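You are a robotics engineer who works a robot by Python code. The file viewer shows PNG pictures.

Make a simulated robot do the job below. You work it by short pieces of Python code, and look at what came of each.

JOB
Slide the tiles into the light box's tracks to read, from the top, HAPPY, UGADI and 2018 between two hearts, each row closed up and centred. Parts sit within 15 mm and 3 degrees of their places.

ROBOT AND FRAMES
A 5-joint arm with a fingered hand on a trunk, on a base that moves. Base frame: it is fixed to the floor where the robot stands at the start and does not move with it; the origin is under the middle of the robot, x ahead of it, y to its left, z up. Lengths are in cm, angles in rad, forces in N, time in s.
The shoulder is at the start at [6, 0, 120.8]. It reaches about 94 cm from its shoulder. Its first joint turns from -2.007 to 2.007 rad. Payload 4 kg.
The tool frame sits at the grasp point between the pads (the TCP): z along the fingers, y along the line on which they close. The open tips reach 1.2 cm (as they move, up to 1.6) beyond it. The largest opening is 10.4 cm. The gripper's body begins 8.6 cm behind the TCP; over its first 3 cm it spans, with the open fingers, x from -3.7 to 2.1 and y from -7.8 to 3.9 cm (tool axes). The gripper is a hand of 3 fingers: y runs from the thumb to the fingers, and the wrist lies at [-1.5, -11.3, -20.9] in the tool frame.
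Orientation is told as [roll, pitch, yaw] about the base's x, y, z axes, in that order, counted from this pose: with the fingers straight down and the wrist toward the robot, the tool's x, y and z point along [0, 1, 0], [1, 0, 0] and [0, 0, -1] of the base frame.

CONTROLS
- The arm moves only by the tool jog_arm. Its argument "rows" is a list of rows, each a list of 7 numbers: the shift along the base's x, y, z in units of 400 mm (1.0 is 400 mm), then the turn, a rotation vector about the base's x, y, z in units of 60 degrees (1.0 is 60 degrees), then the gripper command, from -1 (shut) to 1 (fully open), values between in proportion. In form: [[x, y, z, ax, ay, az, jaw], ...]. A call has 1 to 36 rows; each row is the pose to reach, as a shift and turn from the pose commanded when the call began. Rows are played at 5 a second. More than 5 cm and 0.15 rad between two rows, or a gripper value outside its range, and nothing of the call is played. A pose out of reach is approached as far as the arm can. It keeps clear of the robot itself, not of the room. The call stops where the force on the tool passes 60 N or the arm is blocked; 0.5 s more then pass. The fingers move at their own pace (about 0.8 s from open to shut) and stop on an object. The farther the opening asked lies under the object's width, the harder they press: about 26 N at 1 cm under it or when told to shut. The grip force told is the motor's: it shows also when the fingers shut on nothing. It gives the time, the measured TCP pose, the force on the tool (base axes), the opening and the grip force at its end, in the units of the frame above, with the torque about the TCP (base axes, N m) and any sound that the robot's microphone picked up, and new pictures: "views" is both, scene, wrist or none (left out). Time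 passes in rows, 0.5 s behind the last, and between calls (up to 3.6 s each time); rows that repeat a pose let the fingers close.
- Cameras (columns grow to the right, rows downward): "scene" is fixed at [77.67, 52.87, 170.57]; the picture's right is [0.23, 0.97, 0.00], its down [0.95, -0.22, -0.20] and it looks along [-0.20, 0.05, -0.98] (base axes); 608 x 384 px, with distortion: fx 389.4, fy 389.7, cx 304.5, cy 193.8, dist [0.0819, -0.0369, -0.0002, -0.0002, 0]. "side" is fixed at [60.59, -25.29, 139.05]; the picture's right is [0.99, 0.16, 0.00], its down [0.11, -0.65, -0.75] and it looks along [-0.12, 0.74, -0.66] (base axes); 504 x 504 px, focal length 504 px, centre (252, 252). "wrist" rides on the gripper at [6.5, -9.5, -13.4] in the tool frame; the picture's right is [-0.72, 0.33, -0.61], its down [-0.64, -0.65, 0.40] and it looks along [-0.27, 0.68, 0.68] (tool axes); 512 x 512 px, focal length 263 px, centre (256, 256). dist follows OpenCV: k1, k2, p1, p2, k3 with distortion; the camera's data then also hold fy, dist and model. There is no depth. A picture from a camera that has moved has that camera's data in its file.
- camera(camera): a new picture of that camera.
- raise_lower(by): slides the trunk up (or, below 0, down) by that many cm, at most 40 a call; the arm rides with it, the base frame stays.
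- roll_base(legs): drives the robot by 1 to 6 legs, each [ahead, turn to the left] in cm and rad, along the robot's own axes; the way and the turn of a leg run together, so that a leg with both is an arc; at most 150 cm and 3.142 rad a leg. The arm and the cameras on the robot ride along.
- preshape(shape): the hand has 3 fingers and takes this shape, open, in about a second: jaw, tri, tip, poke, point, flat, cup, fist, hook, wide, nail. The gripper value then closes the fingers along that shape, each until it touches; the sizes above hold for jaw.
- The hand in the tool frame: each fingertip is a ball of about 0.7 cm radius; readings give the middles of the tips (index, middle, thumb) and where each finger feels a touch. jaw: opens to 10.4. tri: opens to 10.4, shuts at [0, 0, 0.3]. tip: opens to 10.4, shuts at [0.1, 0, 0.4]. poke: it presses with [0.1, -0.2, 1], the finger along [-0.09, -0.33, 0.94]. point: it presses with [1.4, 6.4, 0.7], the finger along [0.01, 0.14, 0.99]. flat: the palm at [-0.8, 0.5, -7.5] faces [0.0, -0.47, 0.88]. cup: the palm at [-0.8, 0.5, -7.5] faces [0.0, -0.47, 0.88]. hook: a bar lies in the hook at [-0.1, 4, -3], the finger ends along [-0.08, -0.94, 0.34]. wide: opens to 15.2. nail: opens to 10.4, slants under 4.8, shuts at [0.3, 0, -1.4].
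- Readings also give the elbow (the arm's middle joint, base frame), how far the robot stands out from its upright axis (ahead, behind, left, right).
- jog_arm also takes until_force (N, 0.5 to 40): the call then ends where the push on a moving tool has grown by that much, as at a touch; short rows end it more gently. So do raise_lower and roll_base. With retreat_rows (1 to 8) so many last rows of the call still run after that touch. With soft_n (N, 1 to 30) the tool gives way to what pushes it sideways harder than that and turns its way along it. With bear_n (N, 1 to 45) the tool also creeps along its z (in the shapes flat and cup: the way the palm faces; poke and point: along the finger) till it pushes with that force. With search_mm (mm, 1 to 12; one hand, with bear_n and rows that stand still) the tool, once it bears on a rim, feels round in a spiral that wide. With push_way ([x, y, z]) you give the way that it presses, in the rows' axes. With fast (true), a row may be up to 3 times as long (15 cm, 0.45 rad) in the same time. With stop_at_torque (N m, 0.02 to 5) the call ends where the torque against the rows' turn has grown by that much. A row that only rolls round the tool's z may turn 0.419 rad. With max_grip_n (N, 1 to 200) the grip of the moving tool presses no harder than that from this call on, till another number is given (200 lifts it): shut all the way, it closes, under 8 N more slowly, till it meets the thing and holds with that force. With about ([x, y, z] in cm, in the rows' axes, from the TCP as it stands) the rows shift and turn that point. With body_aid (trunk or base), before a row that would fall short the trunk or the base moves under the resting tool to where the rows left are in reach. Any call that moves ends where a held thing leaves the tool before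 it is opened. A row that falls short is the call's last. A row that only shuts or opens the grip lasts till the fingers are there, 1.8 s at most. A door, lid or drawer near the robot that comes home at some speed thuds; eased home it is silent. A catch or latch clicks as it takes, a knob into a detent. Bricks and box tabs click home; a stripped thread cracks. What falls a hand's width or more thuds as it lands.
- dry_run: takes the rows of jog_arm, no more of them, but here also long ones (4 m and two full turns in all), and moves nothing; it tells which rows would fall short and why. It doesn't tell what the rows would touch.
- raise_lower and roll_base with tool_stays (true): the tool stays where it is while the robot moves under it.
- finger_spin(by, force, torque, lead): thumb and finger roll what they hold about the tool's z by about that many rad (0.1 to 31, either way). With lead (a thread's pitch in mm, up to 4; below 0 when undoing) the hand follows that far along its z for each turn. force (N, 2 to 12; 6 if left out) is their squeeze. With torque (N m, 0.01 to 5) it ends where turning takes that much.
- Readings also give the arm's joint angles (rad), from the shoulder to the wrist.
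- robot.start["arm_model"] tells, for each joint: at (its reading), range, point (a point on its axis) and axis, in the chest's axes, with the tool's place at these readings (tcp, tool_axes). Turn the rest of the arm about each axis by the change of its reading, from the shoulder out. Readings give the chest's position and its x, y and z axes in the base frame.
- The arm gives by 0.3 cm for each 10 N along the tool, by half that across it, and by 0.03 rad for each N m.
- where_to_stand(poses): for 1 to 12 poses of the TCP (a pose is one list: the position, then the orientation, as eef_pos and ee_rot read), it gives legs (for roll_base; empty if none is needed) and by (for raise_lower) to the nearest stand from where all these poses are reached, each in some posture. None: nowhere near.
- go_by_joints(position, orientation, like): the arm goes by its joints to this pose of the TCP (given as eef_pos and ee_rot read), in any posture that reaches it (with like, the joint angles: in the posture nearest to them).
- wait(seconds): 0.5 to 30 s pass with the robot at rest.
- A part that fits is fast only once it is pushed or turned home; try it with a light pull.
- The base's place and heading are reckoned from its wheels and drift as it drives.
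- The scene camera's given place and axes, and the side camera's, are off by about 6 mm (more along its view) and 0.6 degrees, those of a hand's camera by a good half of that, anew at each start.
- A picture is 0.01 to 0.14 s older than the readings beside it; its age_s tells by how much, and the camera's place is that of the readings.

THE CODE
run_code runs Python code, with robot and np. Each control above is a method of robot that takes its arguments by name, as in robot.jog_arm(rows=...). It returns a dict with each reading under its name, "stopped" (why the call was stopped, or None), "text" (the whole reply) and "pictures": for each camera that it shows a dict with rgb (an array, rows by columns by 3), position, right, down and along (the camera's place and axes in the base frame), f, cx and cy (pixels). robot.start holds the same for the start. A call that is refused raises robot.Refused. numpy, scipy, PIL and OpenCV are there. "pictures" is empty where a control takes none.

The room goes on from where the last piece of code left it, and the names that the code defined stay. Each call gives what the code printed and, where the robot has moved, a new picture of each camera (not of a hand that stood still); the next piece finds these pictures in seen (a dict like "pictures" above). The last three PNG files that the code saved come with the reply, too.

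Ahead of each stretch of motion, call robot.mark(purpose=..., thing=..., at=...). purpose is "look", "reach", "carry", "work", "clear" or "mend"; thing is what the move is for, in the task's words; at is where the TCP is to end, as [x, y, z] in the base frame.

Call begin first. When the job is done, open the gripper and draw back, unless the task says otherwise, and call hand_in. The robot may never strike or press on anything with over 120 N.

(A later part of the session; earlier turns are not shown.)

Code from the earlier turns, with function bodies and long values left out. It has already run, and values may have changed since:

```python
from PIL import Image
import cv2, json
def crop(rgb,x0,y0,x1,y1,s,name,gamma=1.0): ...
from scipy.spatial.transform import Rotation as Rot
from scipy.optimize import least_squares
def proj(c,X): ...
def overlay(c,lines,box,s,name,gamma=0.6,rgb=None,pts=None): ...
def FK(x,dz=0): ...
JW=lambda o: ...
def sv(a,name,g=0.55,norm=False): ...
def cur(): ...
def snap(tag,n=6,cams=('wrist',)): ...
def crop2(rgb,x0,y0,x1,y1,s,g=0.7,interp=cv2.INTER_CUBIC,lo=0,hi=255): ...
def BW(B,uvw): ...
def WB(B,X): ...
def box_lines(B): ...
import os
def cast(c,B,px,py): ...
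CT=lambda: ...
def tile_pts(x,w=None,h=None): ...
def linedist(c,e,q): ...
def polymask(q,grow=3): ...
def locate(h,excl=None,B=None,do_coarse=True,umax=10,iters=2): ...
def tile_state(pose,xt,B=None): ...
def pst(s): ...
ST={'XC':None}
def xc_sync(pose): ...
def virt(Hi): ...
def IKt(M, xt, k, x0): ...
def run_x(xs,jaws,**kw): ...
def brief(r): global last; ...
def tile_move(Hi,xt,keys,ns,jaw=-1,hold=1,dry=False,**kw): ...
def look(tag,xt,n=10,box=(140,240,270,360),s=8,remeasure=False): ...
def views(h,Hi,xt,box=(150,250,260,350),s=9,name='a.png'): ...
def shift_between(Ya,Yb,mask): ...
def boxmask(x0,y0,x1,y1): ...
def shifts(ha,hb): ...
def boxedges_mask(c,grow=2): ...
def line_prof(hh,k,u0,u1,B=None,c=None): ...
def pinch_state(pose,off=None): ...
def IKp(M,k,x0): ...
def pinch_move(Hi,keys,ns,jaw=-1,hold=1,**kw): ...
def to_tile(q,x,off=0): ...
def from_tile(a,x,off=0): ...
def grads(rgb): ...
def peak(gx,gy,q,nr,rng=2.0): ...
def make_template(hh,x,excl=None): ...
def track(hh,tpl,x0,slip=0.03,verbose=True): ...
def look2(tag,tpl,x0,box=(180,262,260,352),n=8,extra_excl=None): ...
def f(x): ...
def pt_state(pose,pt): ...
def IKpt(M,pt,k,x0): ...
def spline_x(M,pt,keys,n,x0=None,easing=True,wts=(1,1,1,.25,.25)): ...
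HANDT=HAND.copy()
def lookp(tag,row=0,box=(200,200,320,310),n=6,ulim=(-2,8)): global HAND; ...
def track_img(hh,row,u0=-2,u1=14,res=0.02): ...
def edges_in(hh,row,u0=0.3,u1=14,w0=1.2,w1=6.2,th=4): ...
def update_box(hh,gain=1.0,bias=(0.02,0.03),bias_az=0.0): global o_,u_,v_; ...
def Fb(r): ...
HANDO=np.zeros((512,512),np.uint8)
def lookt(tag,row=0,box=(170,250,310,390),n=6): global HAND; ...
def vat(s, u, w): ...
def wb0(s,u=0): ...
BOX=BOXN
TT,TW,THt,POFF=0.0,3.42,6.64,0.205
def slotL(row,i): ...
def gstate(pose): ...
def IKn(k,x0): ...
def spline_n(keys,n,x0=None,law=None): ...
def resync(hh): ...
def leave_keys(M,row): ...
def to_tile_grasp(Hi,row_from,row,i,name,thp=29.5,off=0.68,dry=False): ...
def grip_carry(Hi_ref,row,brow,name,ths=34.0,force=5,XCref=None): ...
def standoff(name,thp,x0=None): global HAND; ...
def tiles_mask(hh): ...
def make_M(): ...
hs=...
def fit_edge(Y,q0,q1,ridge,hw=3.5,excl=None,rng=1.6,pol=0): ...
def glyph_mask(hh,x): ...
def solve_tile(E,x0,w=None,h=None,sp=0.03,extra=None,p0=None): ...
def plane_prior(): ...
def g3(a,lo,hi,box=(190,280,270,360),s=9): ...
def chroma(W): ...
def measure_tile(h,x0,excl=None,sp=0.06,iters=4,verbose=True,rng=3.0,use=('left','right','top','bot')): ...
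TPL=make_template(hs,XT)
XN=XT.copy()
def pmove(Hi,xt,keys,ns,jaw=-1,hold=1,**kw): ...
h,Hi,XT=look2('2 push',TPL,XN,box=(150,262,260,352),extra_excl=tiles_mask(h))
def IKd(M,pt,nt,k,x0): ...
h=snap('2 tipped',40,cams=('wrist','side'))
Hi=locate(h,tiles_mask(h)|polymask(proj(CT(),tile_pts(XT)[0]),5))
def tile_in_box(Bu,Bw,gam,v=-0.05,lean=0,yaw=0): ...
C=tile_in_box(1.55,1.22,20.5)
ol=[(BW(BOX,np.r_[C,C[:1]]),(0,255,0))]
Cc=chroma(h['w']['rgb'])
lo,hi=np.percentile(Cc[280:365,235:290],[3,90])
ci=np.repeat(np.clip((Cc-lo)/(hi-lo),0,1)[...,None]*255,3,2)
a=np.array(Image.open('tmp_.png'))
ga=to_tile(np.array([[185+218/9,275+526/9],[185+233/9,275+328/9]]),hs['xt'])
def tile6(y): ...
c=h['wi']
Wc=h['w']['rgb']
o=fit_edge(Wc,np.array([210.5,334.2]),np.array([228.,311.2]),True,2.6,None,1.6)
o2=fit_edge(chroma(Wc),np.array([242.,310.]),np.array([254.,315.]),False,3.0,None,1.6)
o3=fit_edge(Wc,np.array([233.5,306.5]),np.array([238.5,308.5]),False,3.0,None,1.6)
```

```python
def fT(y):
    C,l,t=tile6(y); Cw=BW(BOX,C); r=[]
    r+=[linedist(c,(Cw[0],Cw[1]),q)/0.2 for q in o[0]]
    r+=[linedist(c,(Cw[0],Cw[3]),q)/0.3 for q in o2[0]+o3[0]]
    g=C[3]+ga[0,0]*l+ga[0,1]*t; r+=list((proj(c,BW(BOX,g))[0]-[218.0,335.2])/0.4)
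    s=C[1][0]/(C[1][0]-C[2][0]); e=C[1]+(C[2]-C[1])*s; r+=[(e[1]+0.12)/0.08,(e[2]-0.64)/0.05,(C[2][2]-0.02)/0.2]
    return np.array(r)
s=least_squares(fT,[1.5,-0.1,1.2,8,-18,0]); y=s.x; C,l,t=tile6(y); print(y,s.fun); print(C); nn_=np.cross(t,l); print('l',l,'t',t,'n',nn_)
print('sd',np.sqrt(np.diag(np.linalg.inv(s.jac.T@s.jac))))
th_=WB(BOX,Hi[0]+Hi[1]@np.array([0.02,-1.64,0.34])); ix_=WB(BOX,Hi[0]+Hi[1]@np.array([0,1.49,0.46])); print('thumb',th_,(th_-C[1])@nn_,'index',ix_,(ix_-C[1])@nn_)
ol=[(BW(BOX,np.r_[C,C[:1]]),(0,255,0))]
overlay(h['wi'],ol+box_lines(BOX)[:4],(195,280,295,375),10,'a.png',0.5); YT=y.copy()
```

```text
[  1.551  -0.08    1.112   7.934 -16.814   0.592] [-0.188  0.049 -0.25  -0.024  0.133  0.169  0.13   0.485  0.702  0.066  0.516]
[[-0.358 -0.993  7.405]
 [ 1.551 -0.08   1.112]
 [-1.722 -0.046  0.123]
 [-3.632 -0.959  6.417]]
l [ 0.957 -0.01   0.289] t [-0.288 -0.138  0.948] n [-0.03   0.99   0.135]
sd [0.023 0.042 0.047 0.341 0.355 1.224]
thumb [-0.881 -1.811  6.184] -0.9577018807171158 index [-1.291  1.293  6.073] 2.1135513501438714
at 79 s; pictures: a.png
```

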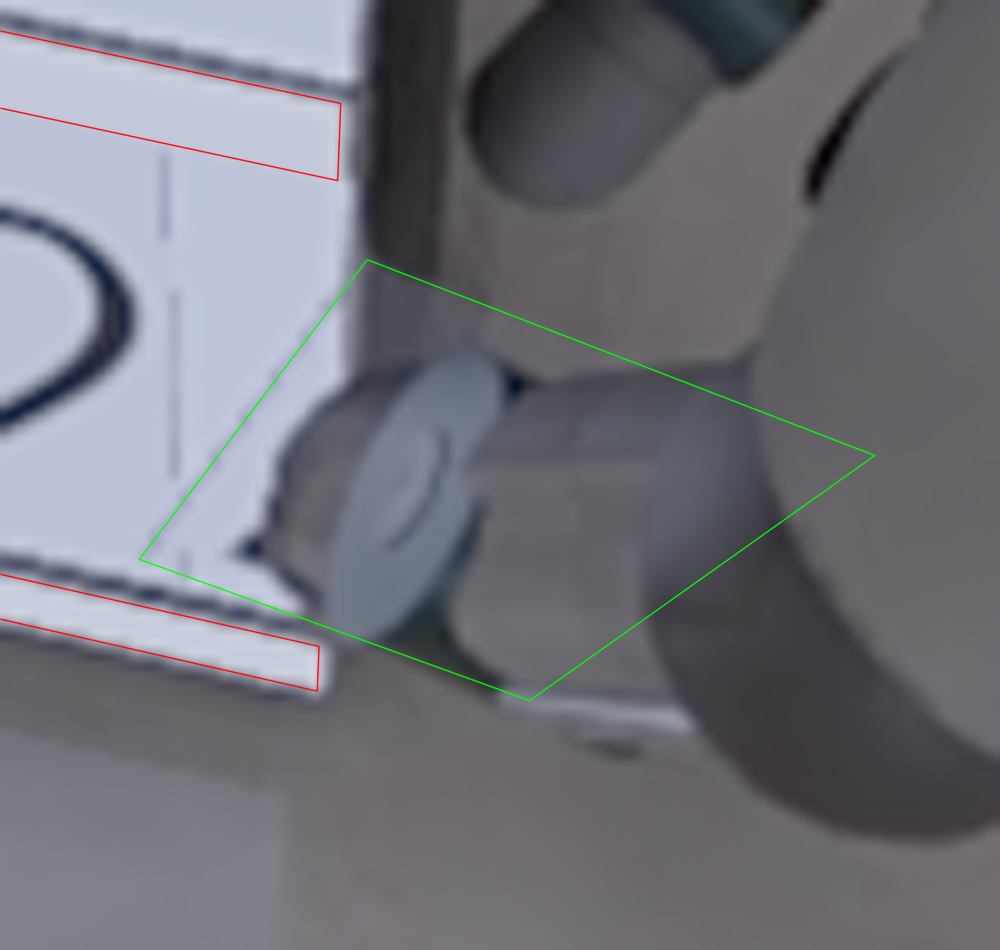

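```python
robot.mark(purpose='mend',thing='tile 2',at=[float(v) for v in BW(BOX,(-2.9,-0.2,5.9))])
pred=pmove(Hi,XN,[(-1.05,-0.17,6.15,35.0,0),(-1.3,-0.2,6.05,36.8,0),(-2.5,-0.22,5.67,44.3,0),(-2.76,-0.22,5.58,46,0)],[1,1,3,1],jaw=JW(0.8))
h=snap('2 regrip',20); Hi=locate(h,tiles_mask(h)|polymask(proj(CT(),tile_pts(XT)[0]),8)); print(pinch_state(Hi,0.01))
y=YT.copy(); y[3]=3.5; C,l,t=tile6(y); ol=[(BW(BOX,np.r_[C,C[:1]]),(0,255,0))]
Cc=chroma(h['w']['rgb']); lo,hi=np.percentile(Cc[280:365,205:290],[3,90]); ci=np.repeat(np.clip((Cc-lo)/(hi-lo),0,1)[...,None]*255,3,2)
overlay(h['wi'],ol,(180,270,280,365),10,'b.png',1.0,rgb=ci)
overlay(h['wi'],ol+box_lines(BOX)[:4],(180,270,280,365),10,'tmp_.png',0.5); a=np.array(Image.open('tmp_.png')); os.remove('tmp_.png')
Image.fromarray(np.hstack([crop2(h['w']['rgb'],180,270,280,365,10,0.5),a])).save('a.png')
```

```text
t 81.0 stop None F [-0.2, 0.0, -0.2] T [0.01, 0.0, 0.02] open 0.97 0.1 tips [[0.1, 1.07, 0.43], [-0.75, -0.39, -4.72], [-0.05, -1.22, 0.31]] {}
planned P: [ -2.76   -0.22    5.58   46.     -0.    -16.133]
locate: rms 5.4 pinch in box [-2.763 -0.211  5.495] img-fused [ 0.05  -0.019 -0.025] rot [ 0.073 -0.08   0.059]
[ -2.766  -0.202   5.495  46.235  -0.028 -16.075]
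at 81 s; pictures: scene, wrist, side, b.png, a.png
```

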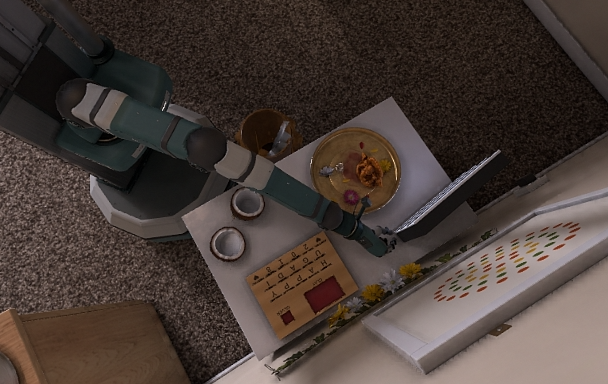

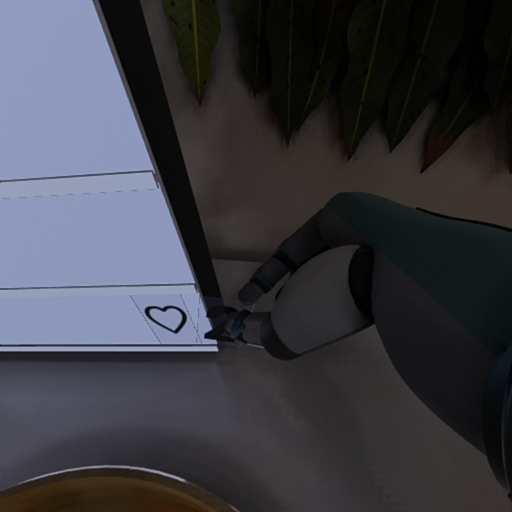

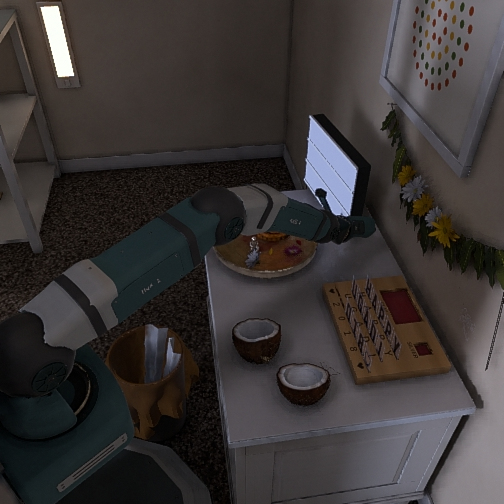

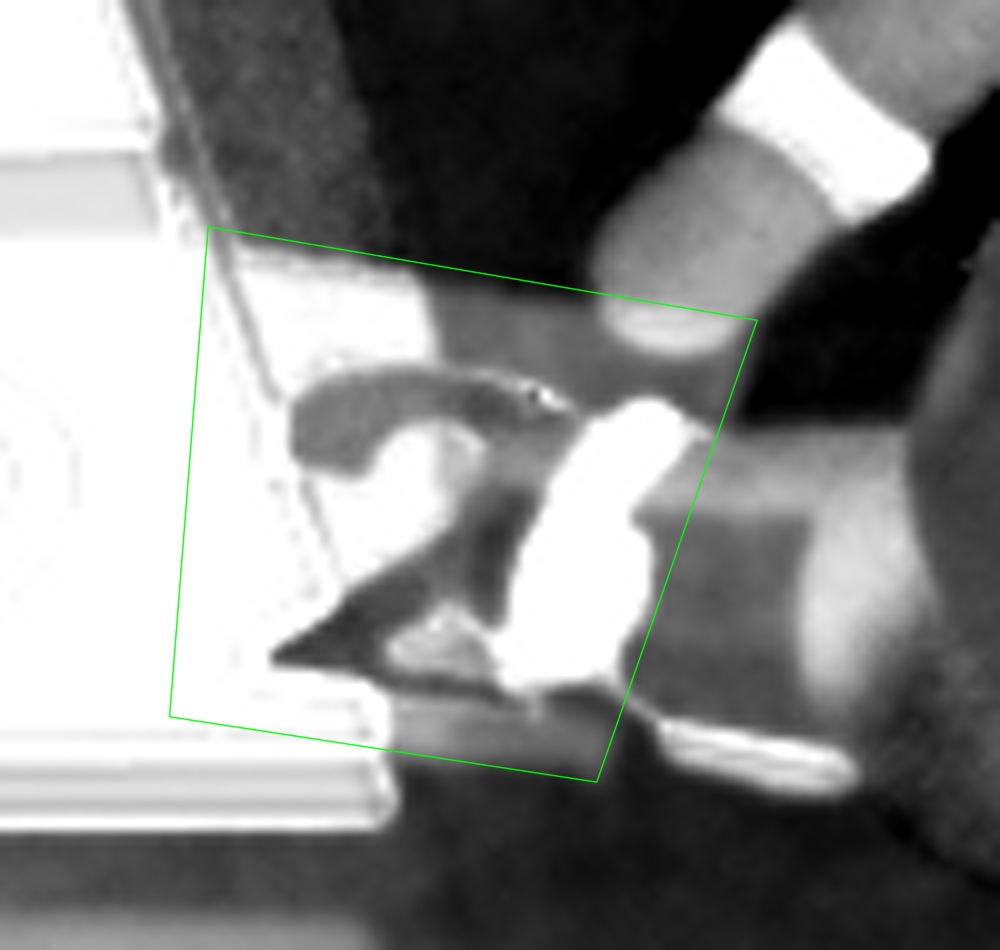

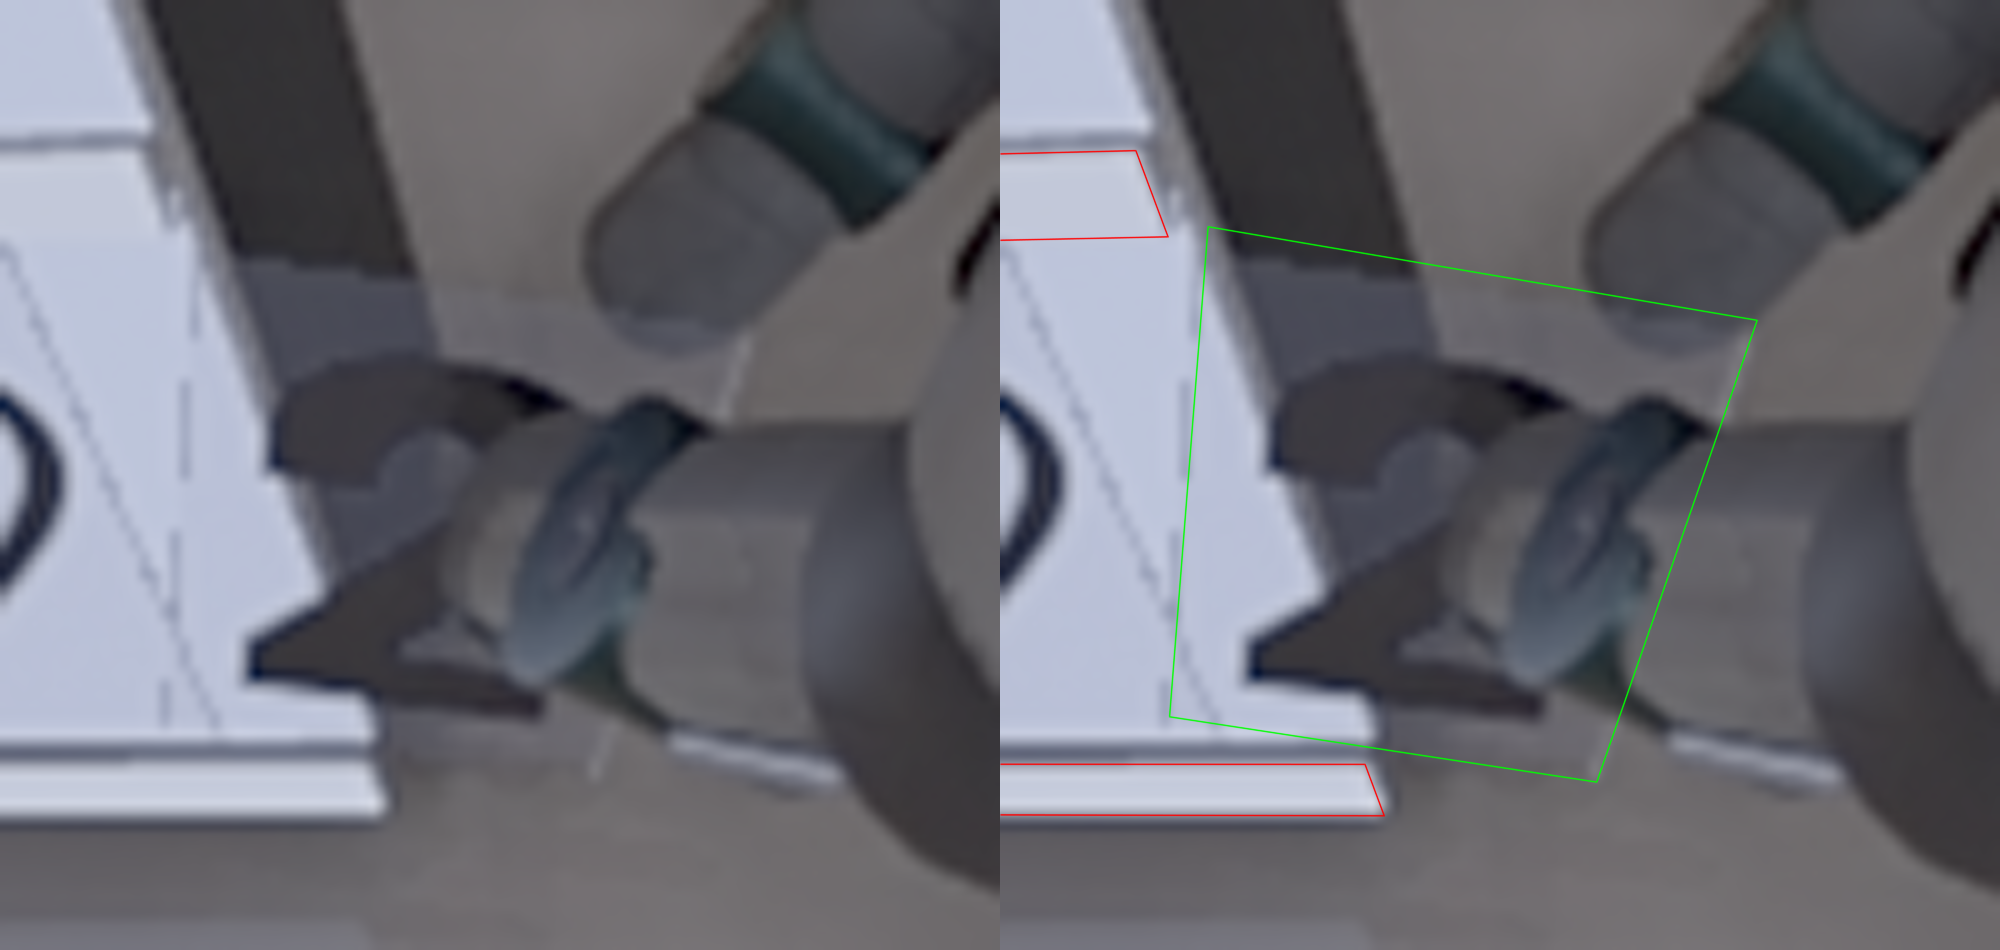

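```python
run_x([ST['XC']]*3,-1,max_grip_n=5)
HAND=HANDT; hs=snap('2 regripped',30); Hi=locate(hs,tiles_mask(hs)|polymask(proj(CT(),tile_pts(XT)[0]),8)); print(pinch_state(Hi,0.01),plane_prior())
x0=np.array([np.radians(14),np.radians(-3),np.radians(-7),0.55,1.15,plane_prior()])
def fx(x):
    s=tile_state(Hi,x); return np.r_[s['B']-[1.55,-0.07,1.11],s['BR']-[-1.72,-0.1,0.12],(x[5]-x0[5])*3]
x0=least_squares(fx,x0).x; print(np.degrees(x0[:3]),x0[3:])
gy,gx=np.mgrid[:512,:512]; lab=cast(hs['wi'],BOX,gx.ravel()+.5,gy.ravel()+.5).reshape(512,512); lab[lab==6]=0; k5=np.ones((5,5)); edge=cv2.dilate(lab,k5)!=cv2.erode(lab,k5)
x,E=measure_tile(hs,x0,boxedges_mask(hs['wi'],2),sp=0.06,rng=2.0); pst(tile_state(Hi,x)); views(hs,Hi,x,(180,270,280,365),9)
```

```text
t 82.3 stop None F [-0.5, -0.9, 0.1] T [0.0, -0.01, 0.0] open 0.0 5.1 tips [[0.22, 0.43, 0.38], [-0.78, -0.4, -5.24], [0.08, -0.78, 0.27]] {'mean force': [-0.24, -0.13, -0.09], 'touch': [[0.06, -0.06, 0.38], None, [0.11, -0.25, 0.39]]}
locate: rms 5.0 pinch in box [-2.762 -0.232  5.506] img-fused [ 0.047 -0.025 -0.003] rot [ 0.147 -0.14   0.062]
[ -2.765  -0.223   5.506  46.185   0.023 -16.055] -0.05500000000000002
[14.466 -4.341 -6.044] [ 0.564  1.182 -0.055]
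tile: ypr [21.805 -5.484 -6.318] grip [ 0.47   1.357 -0.055] prior -0.055 chi2 0.6 sd [1.882 0.48 ] 0.059 edge sd {'right': 0.07, 'top': 0.63, 'bot': 0.16}
  T [-0.32 -0.68  7.6 ]  B [ 1.499 -0.48   1.217]  BR [-1.77 -0.07  0.3 ]  TR [-3.59 -0.27  6.68]  P [-2.768 -0.287  5.503]  gamma 15.58  yaw 6.86  pitch 3.52
at 82 s; pictures: scene, wrist, side, a.png
```

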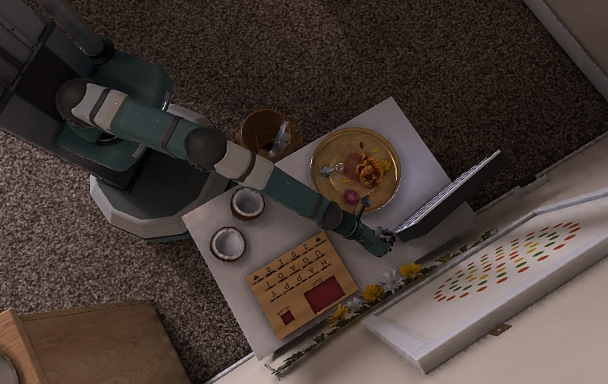

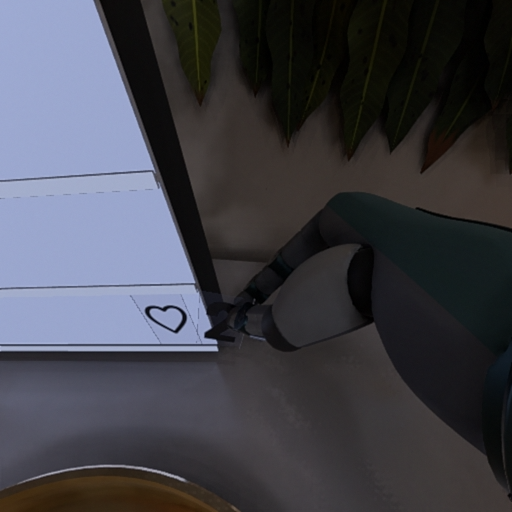

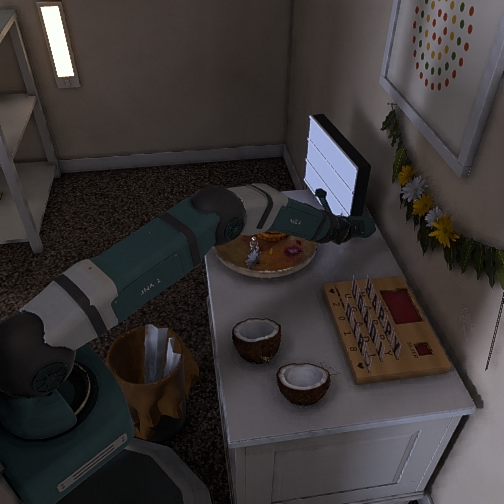

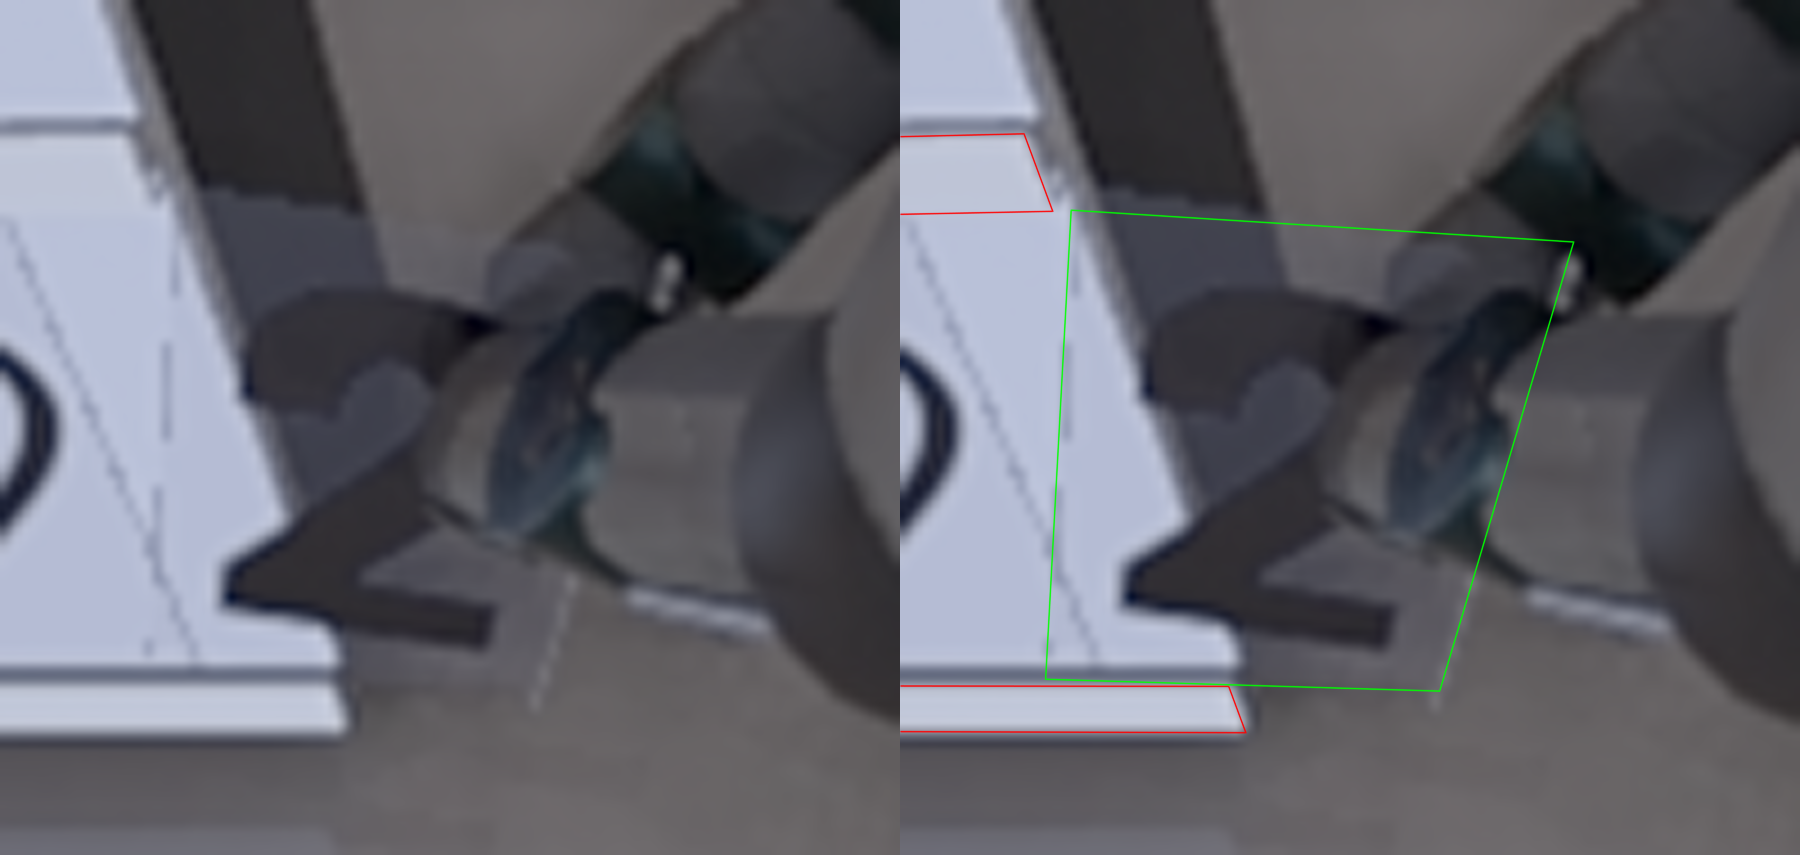

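```python
TPL2=dict(TPL); TPL2['x']=x0.copy()
x=track(hs,TPL2,x0,slip=0.5); x=track(hs,TPL2,x,slip=0.5); pst(tile_state(Hi,x)); views(hs,Hi,x,(180,270,280,365),9)
```

```text
track: ypr [13.653 -4.29  -6.965] grip [ 0.487  1.115 -0.052] n 87 / 139 rms px 0.25 [('left', 1, [0.2, 0.4]), ('right', 0, [0.3, 0.1]), ('top', 5, [-0.1, -0.2]), ('bot', 0, [-0.8, -2.5])]
track: ypr [13.653 -4.29  -6.965] grip [ 0.487  1.115 -0.052] n 87 / 139 rms px 0.25 [('left', 1, [0.2, 0.4]), ('right', 0, [0.3, 0.1]), ('top', 5, [-0.1, -0.2]), ('bot', 0, [-0.8, -2.5])]
  T [-0.248 -0.254  7.385]  B [ 1.578 -0.027  1.005]  BR [-1.71 -0.11  0.06]  TR [-3.53 -0.33  6.44]  P [-2.76  -0.285  5.505]  gamma 16.01  yaw -1.34  pitch 1.51
at 82 s; pictures: a.png
```

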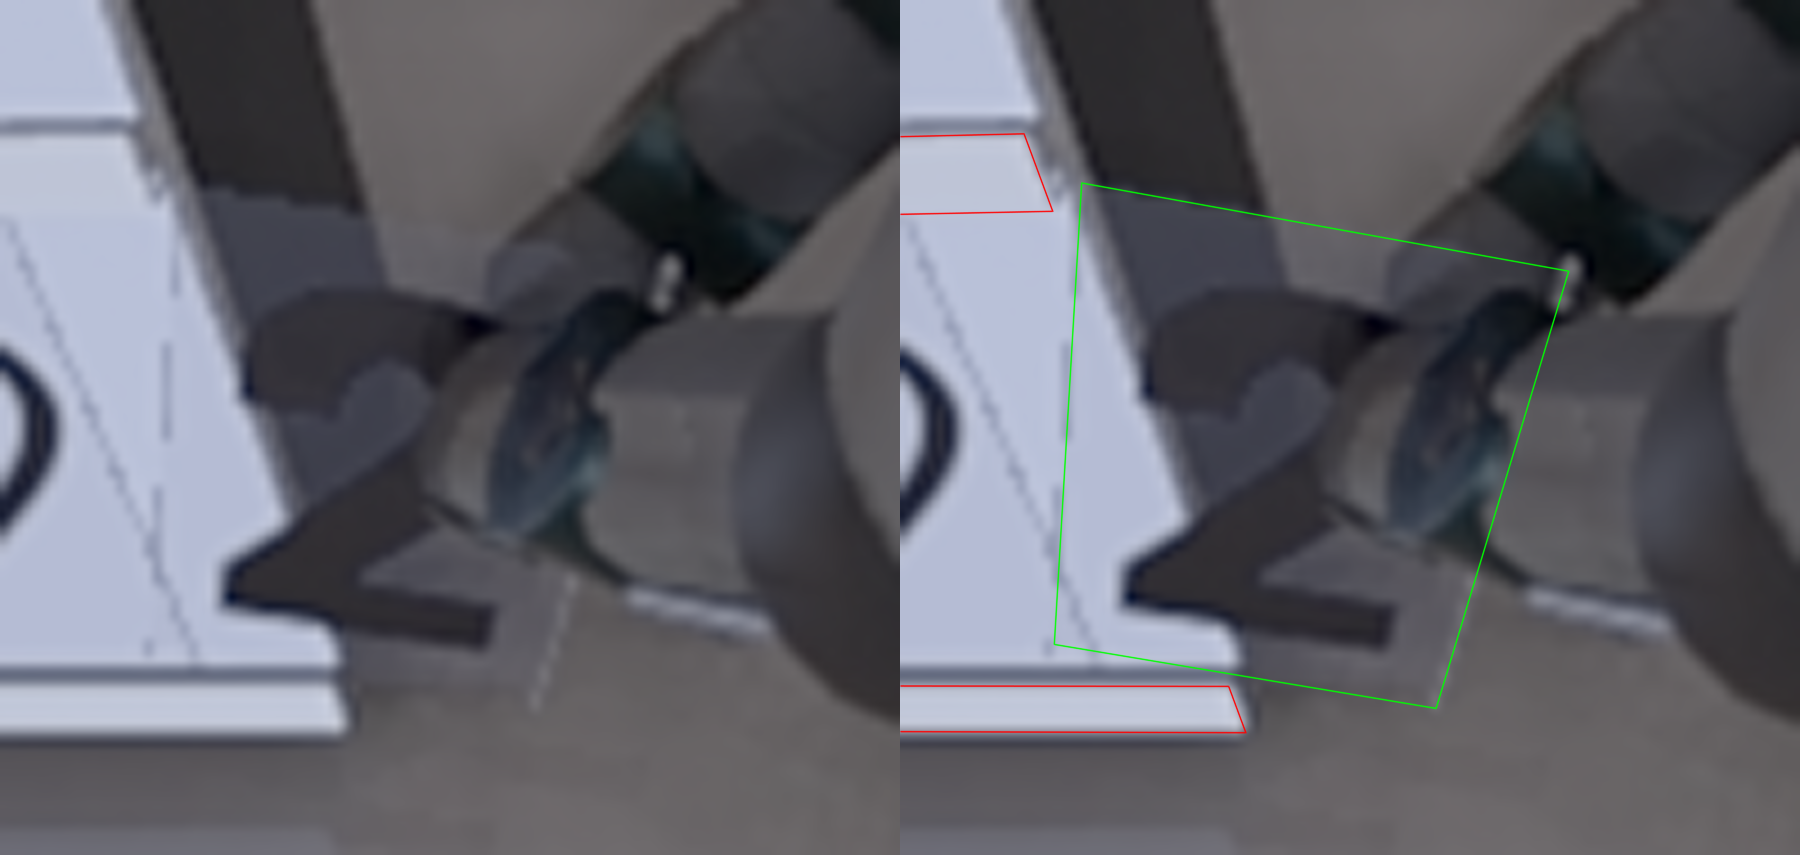

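```python
XT=x.copy(); TPL['x']=XT.copy(); XN=XT.copy(); XN[0]=np.radians(9.3); XN[1]=np.radians(-1.8)
pred=pmove(Hi,XN,[(-2.95,-0.2,5.68,42,0),(-3.15,-0.08,5.81,37.6,0),(-3.0,-0.06,5.81,37.5,0),(-2.58,-0.06,5.87,37.5,0)],[2,3,1,2])
h,Hi,XT=look2('2 again',TPL,XN,box=(150,262,260,352),extra_excl=tiles_mask(hs)); print(Fb(last)); print('natural'); pst(tile_state(Hi,XN)); print('wb0',wb0(tile_state(Hi,XT)))
sv(track_img(h,0,-2,10),'b.png'); print(edges_in(h,0))
```

```text
t 84.3 stop None F [0.3, -1.7, -0.3] T [-0.02, 0.01, 0.01] open 0.0 4.9 tips [[0.18, 0.33, 0.4], [-0.83, -0.32, -5.73], [-0.09, -0.8, 0.32]] {'touch': [[0.12, -0.13, 0.36], None, [0.08, -0.24, 0.45]]}
planned P: [ -2.58   -0.06    5.87   37.5    -0.    -11.172]
locate: rms 5.5 pinch in box [-2.788  0.146  5.92 ] img-fused [-0.202  0.084 -0.023] rot [ 0.057 -0.1    0.334]
pinch [ -2.827   0.347   5.92   37.533  -0.064 -10.922]
track: ypr [15.194 -2.001 -4.712] grip [ 0.506  1.03  -0.064] n 87 / 139 rms px 0.17 [('left', 1, [0.0, 0.1]), ('right', 0, [0.1, -0.0]), ('top', 0, [0.1, -0.0]), ('top', 5, [0.0, -0.2])]
  T [-0.108 -0.169  7.428]  B [ 1.036 -0.037  0.889]  BR [-2.32  0.23  0.31]  TR [-3.47  0.1   6.85]  P [-2.793  0.082  5.918]  gamma 9.8  yaw 4.54  pitch 1.9
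[-1.657 -0.484 -0.3  ]
natural
  T [-0.035  0.149  7.426]  B [0.873 0.241 0.849]  BR [-2.51  0.16  0.38]  TR [-3.42  0.07  6.96]  P [-2.787  0.093  5.919]  gamma 7.88  yaw -1.38  pitch 0.6
wb0 0.7093588298107116
[(np.float64(1.21), 29.2), (np.float64(1.83), 4.0), (np.float64(4.03), 4.5), (np.float64(4.63), 29.9)]
at 84 s; pictures: scene, wrist, side, a.png, b.png
```

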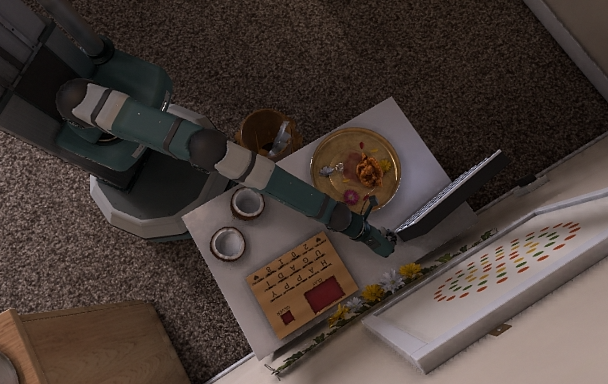

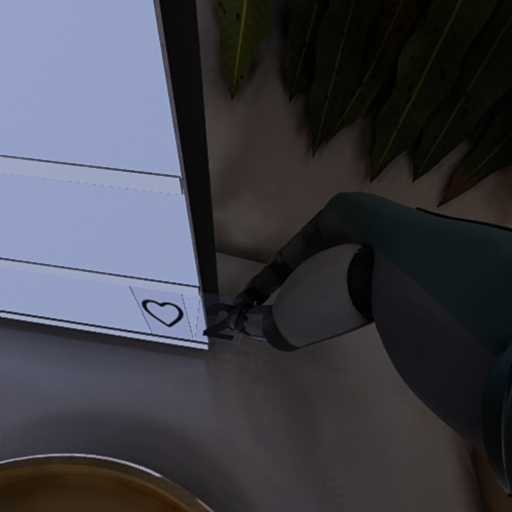

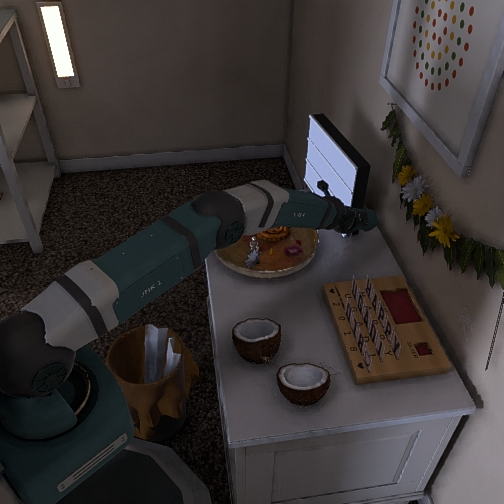

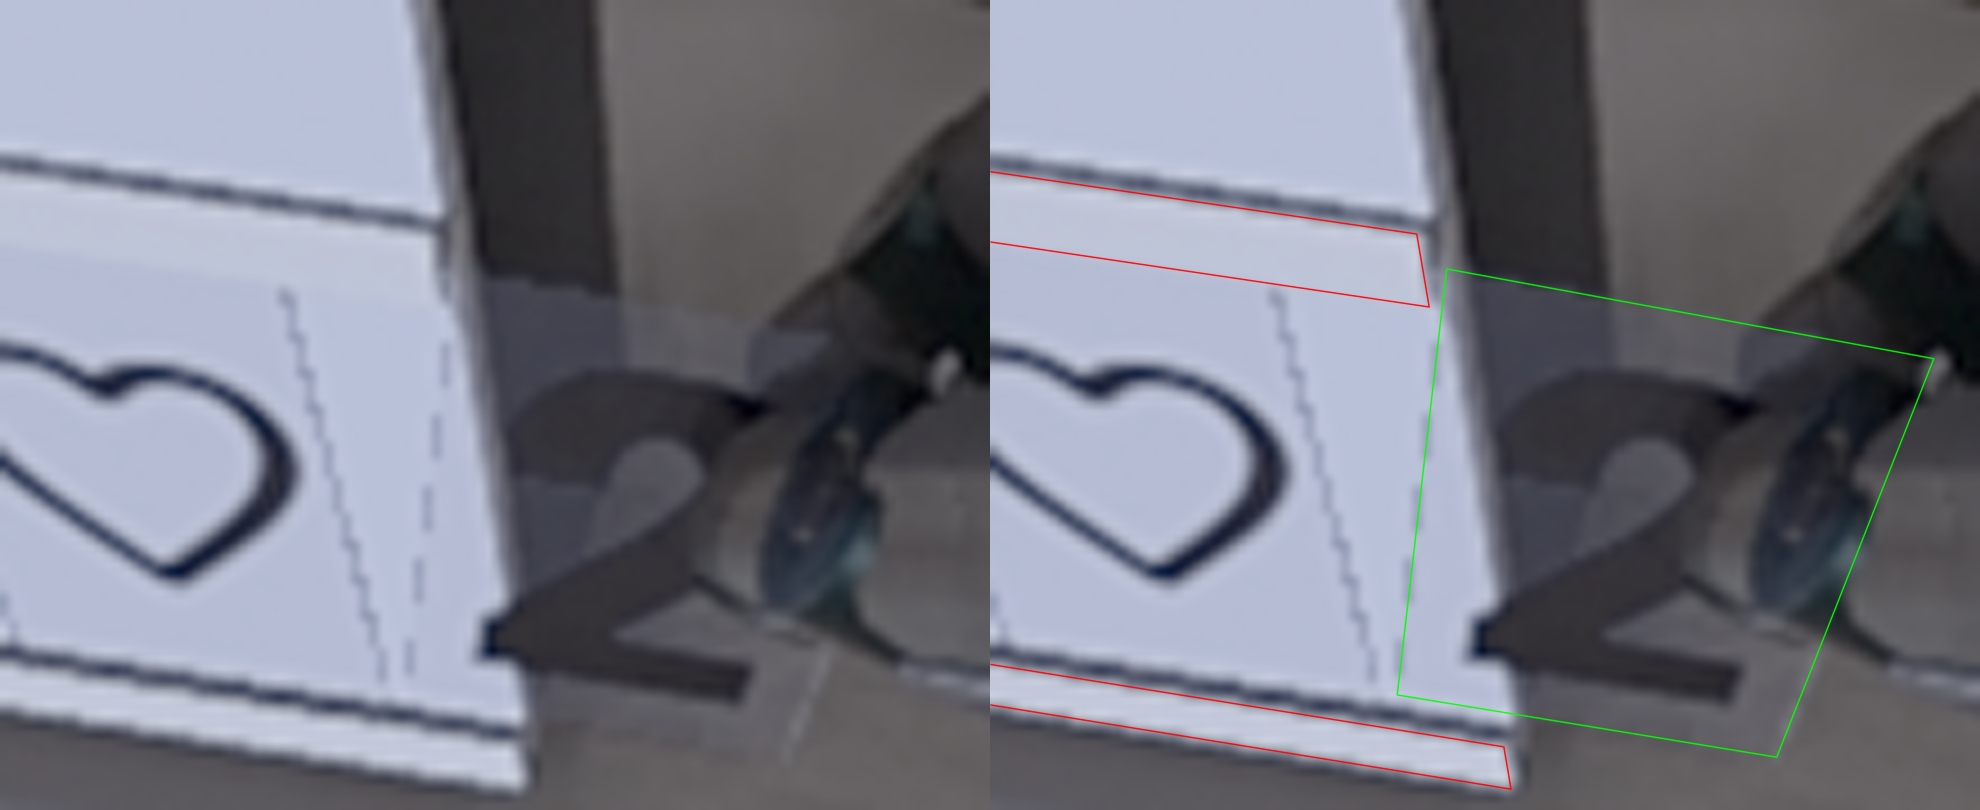

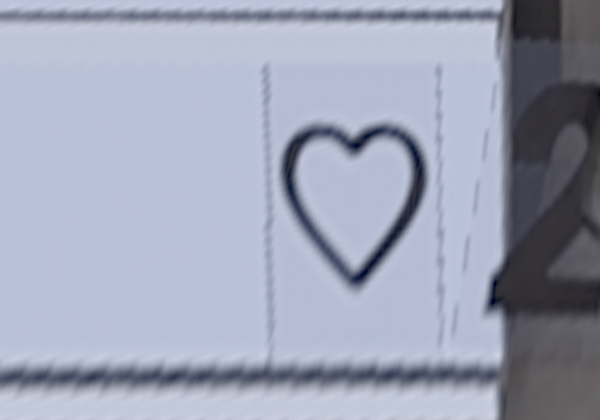

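```python
Hi=update_box(h)
XN[3:]=XT[3:]*0.3+XN[3:]*0.7
pred=pmove(Hi,XN,[(-3.03,-0.08,5.83,36.0,0)],[3])
h,Hi,XT=look2('2 reseated',TPL,XN,box=(150,262,260,352),extra_excl=tiles_mask(h)); print(Fb(last)); print('natural'); pst(tile_state(Hi,XN)); print('wb0',wb0(tile_state(Hi,XT)))
```

```text
box now: shift [1.318 0.053] az 25.94
t 85.4 stop None F [0.1, 0.0, 0.6] T [0.02, 0.0, 0.0] open 0.0 4.7 tips [[0.31, 0.42, 0.46], [-0.83, -0.32, -5.73], [0.11, -0.65, 0.27]] {'touch': [[0.15, -0.11, 0.4], None, [0.18, -0.2, 0.46]]}
planned P: [-3.03  -0.08   5.83  36.     0.    -9.966]
locate: rms 5.5 pinch in box [-2.996 -0.121  5.857] img-fused [ 0.09  -0.011  0.029] rot [ 0.066 -0.106  0.052]
pinch [-3.032  0.081  5.857 35.896 -0.09  -9.939]
track: ypr [11.585 -0.895 -5.838] grip [ 0.45   1.165 -0.04 ] n 97 / 139 rms px 0.15 [('left', 1, [-0.0, -0.1]), ('right', 0, [0.1, 0.0]), ('top', 0, [0.1, -0.2]), ('top', 5, [-0.0, -0.1]), ('bot', 0, [-0.7, -2.1])]
  T [-0.202 -0.282  7.389]  B [ 0.647 -0.109  0.806]  BR [-2.74 -0.    0.37]  TR [-3.59 -0.18  6.95]  P [-2.997 -0.161  5.856]  gamma 7.3  yaw 1.75  pitch 1.71
[-0.044  0.09   0.6  ]
natural
  T [-0.205 -0.161  7.259]  B [ 0.52  -0.12   0.659]  BR [-2.88 -0.15  0.29]  TR [-3.6  -0.19  6.89]  P [-2.996 -0.177  5.857]  gamma 6.27  yaw -0.44  pitch 0.3
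wb0 0.7226081045001371
at 85 s; pictures: scene, wrist, side, a.png
```

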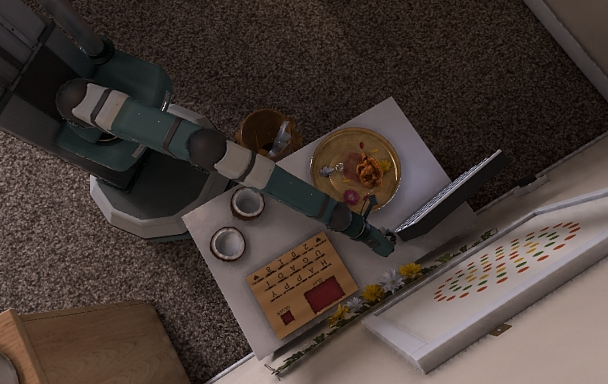

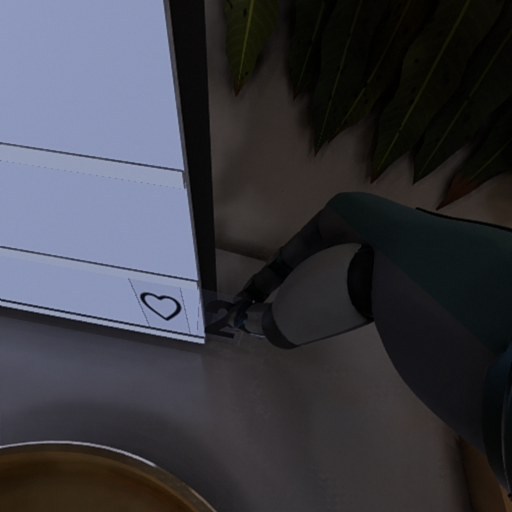

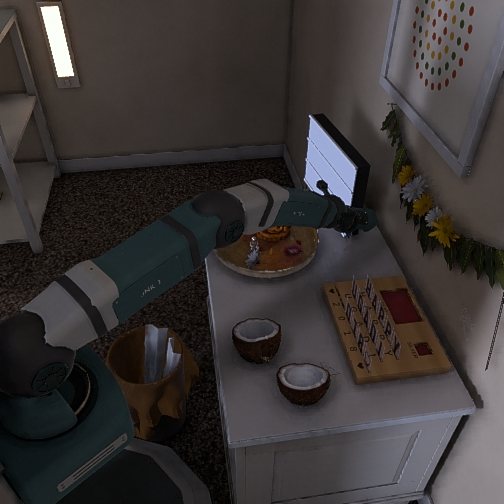

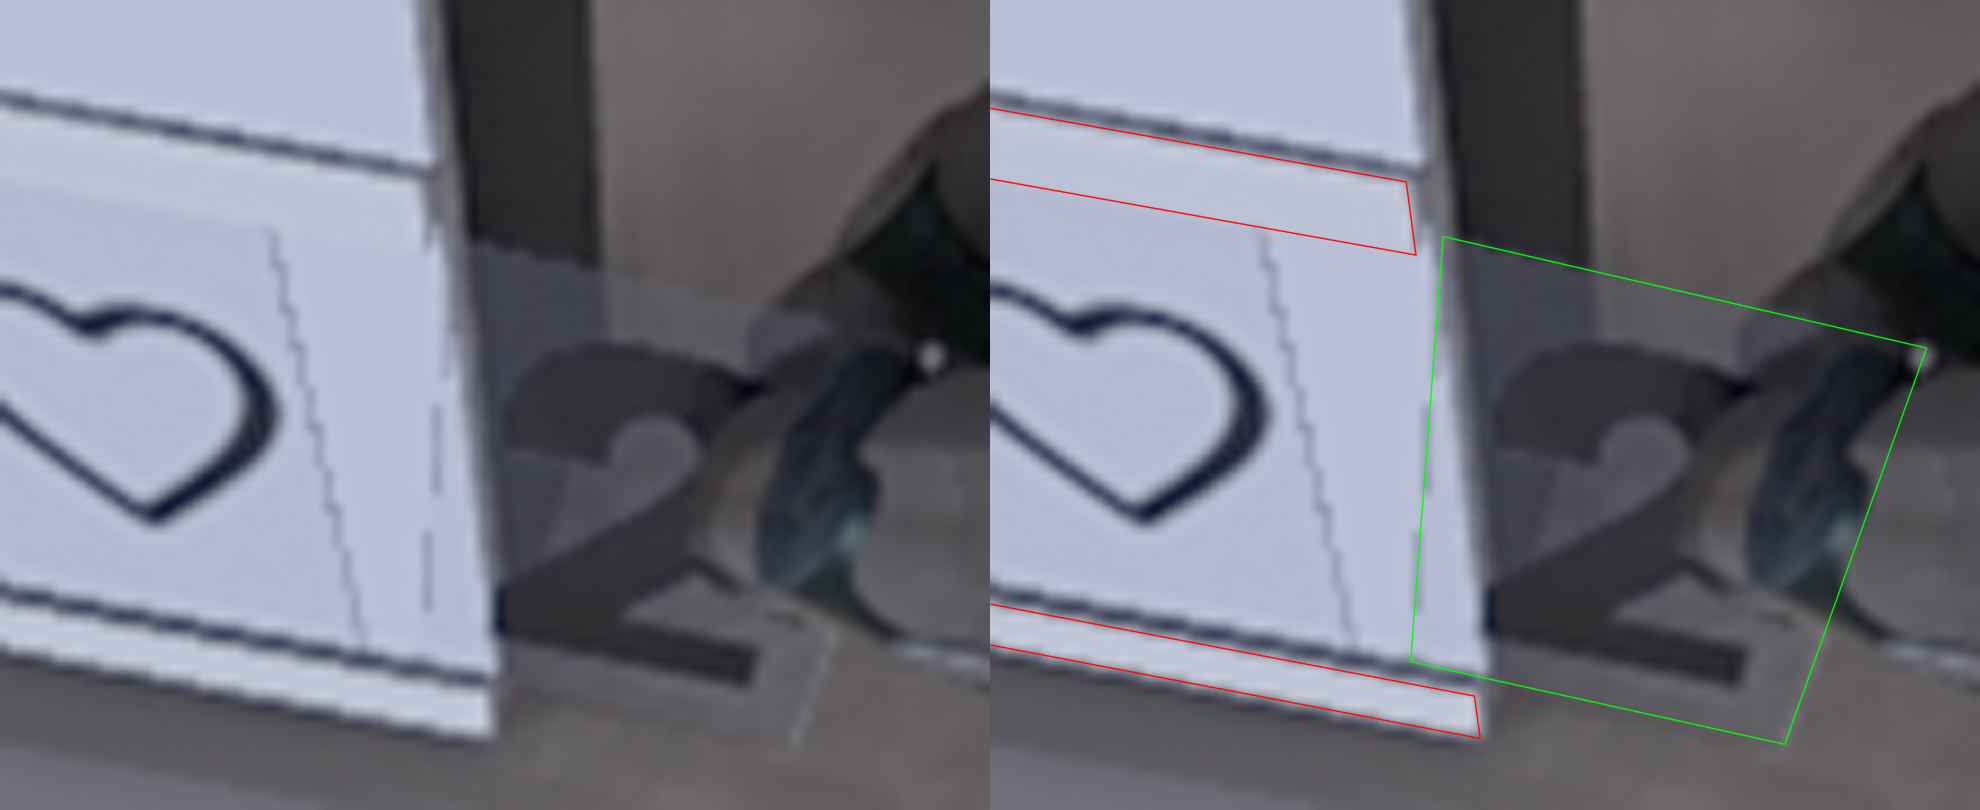

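```python
XN=XT.copy(); TPL['x']=XT.copy()
pred=tile_move(Hi,XN,[(0.66,-0.02,0.68,0.0,7.4)],[3])
h,Hi,XT=look2('2 reseated b',TPL,XN,box=(150,262,260,352),extra_excl=tiles_mask(h)); print(Fb(last)); print('natural'); pst(tile_state(Hi,XN)); print('wb0',wb0(tile_state(Hi,XT)))
```

```text
t 86.3 stop None F [0.1, 0.6, 1.1] T [-0.02, 0.0, 0.01] open 0.0 5.3 tips [[0.31, 0.42, 0.46], [-0.83, -0.32, -5.73], [0.11, -0.65, 0.27]] {'touch': [[0.17, -0.1, 0.43], None, [0.17, -0.19, 0.37]]}
planned:
  T [-0.195 -0.     7.265]  B [ 0.66 -0.02  0.68]  BR [-2.73  0.02  0.24]  TR [-3.59  0.04  6.82]  P [-2.99   0.031  5.727]  gamma 7.4  yaw 0.66  pitch -0.09
locate: rms 6.1 pinch in box [-3.058  0.132  5.706] img-fused [ 0.112 -0.024 -0.002] rot [ 0.097 -0.124  0.019]
pinch [ -3.097   0.333   5.7    35.562  -1.74  -10.807]
track: ypr [13.547 -1.488 -4.799] grip [ 0.448  1.184 -0.034] n 104 / 139 rms px 0.12 [('left', 1, [-0.2, -0.1]), ('right', 0, [0.1, 0.0]), ('top', 0, [0.1, -0.1]), ('top', 5, [0.0, -0.2])]
  T [-0.294 -0.03   7.307]  B [ 0.664 -0.088  0.737]  BR [-2.72  0.07  0.24]  TR [-3.67  0.13  6.81]  P [-3.06   0.098  5.706]  gamma 8.31  yaw 2.68  pitch -0.11
[0.496 0.352 1.1  ]
natural
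  T [-0.262  0.058  7.239]  B [0.583 0.05  0.653]  BR [-2.81  0.09  0.22]  TR [-3.65  0.1   6.8 ]  P [-3.059  0.091  5.706]  gamma 7.31  yaw 0.68  pitch 0.02
wb0 0.6395534859651396
at 86 s; pictures: scene, wrist, side, a.png
```

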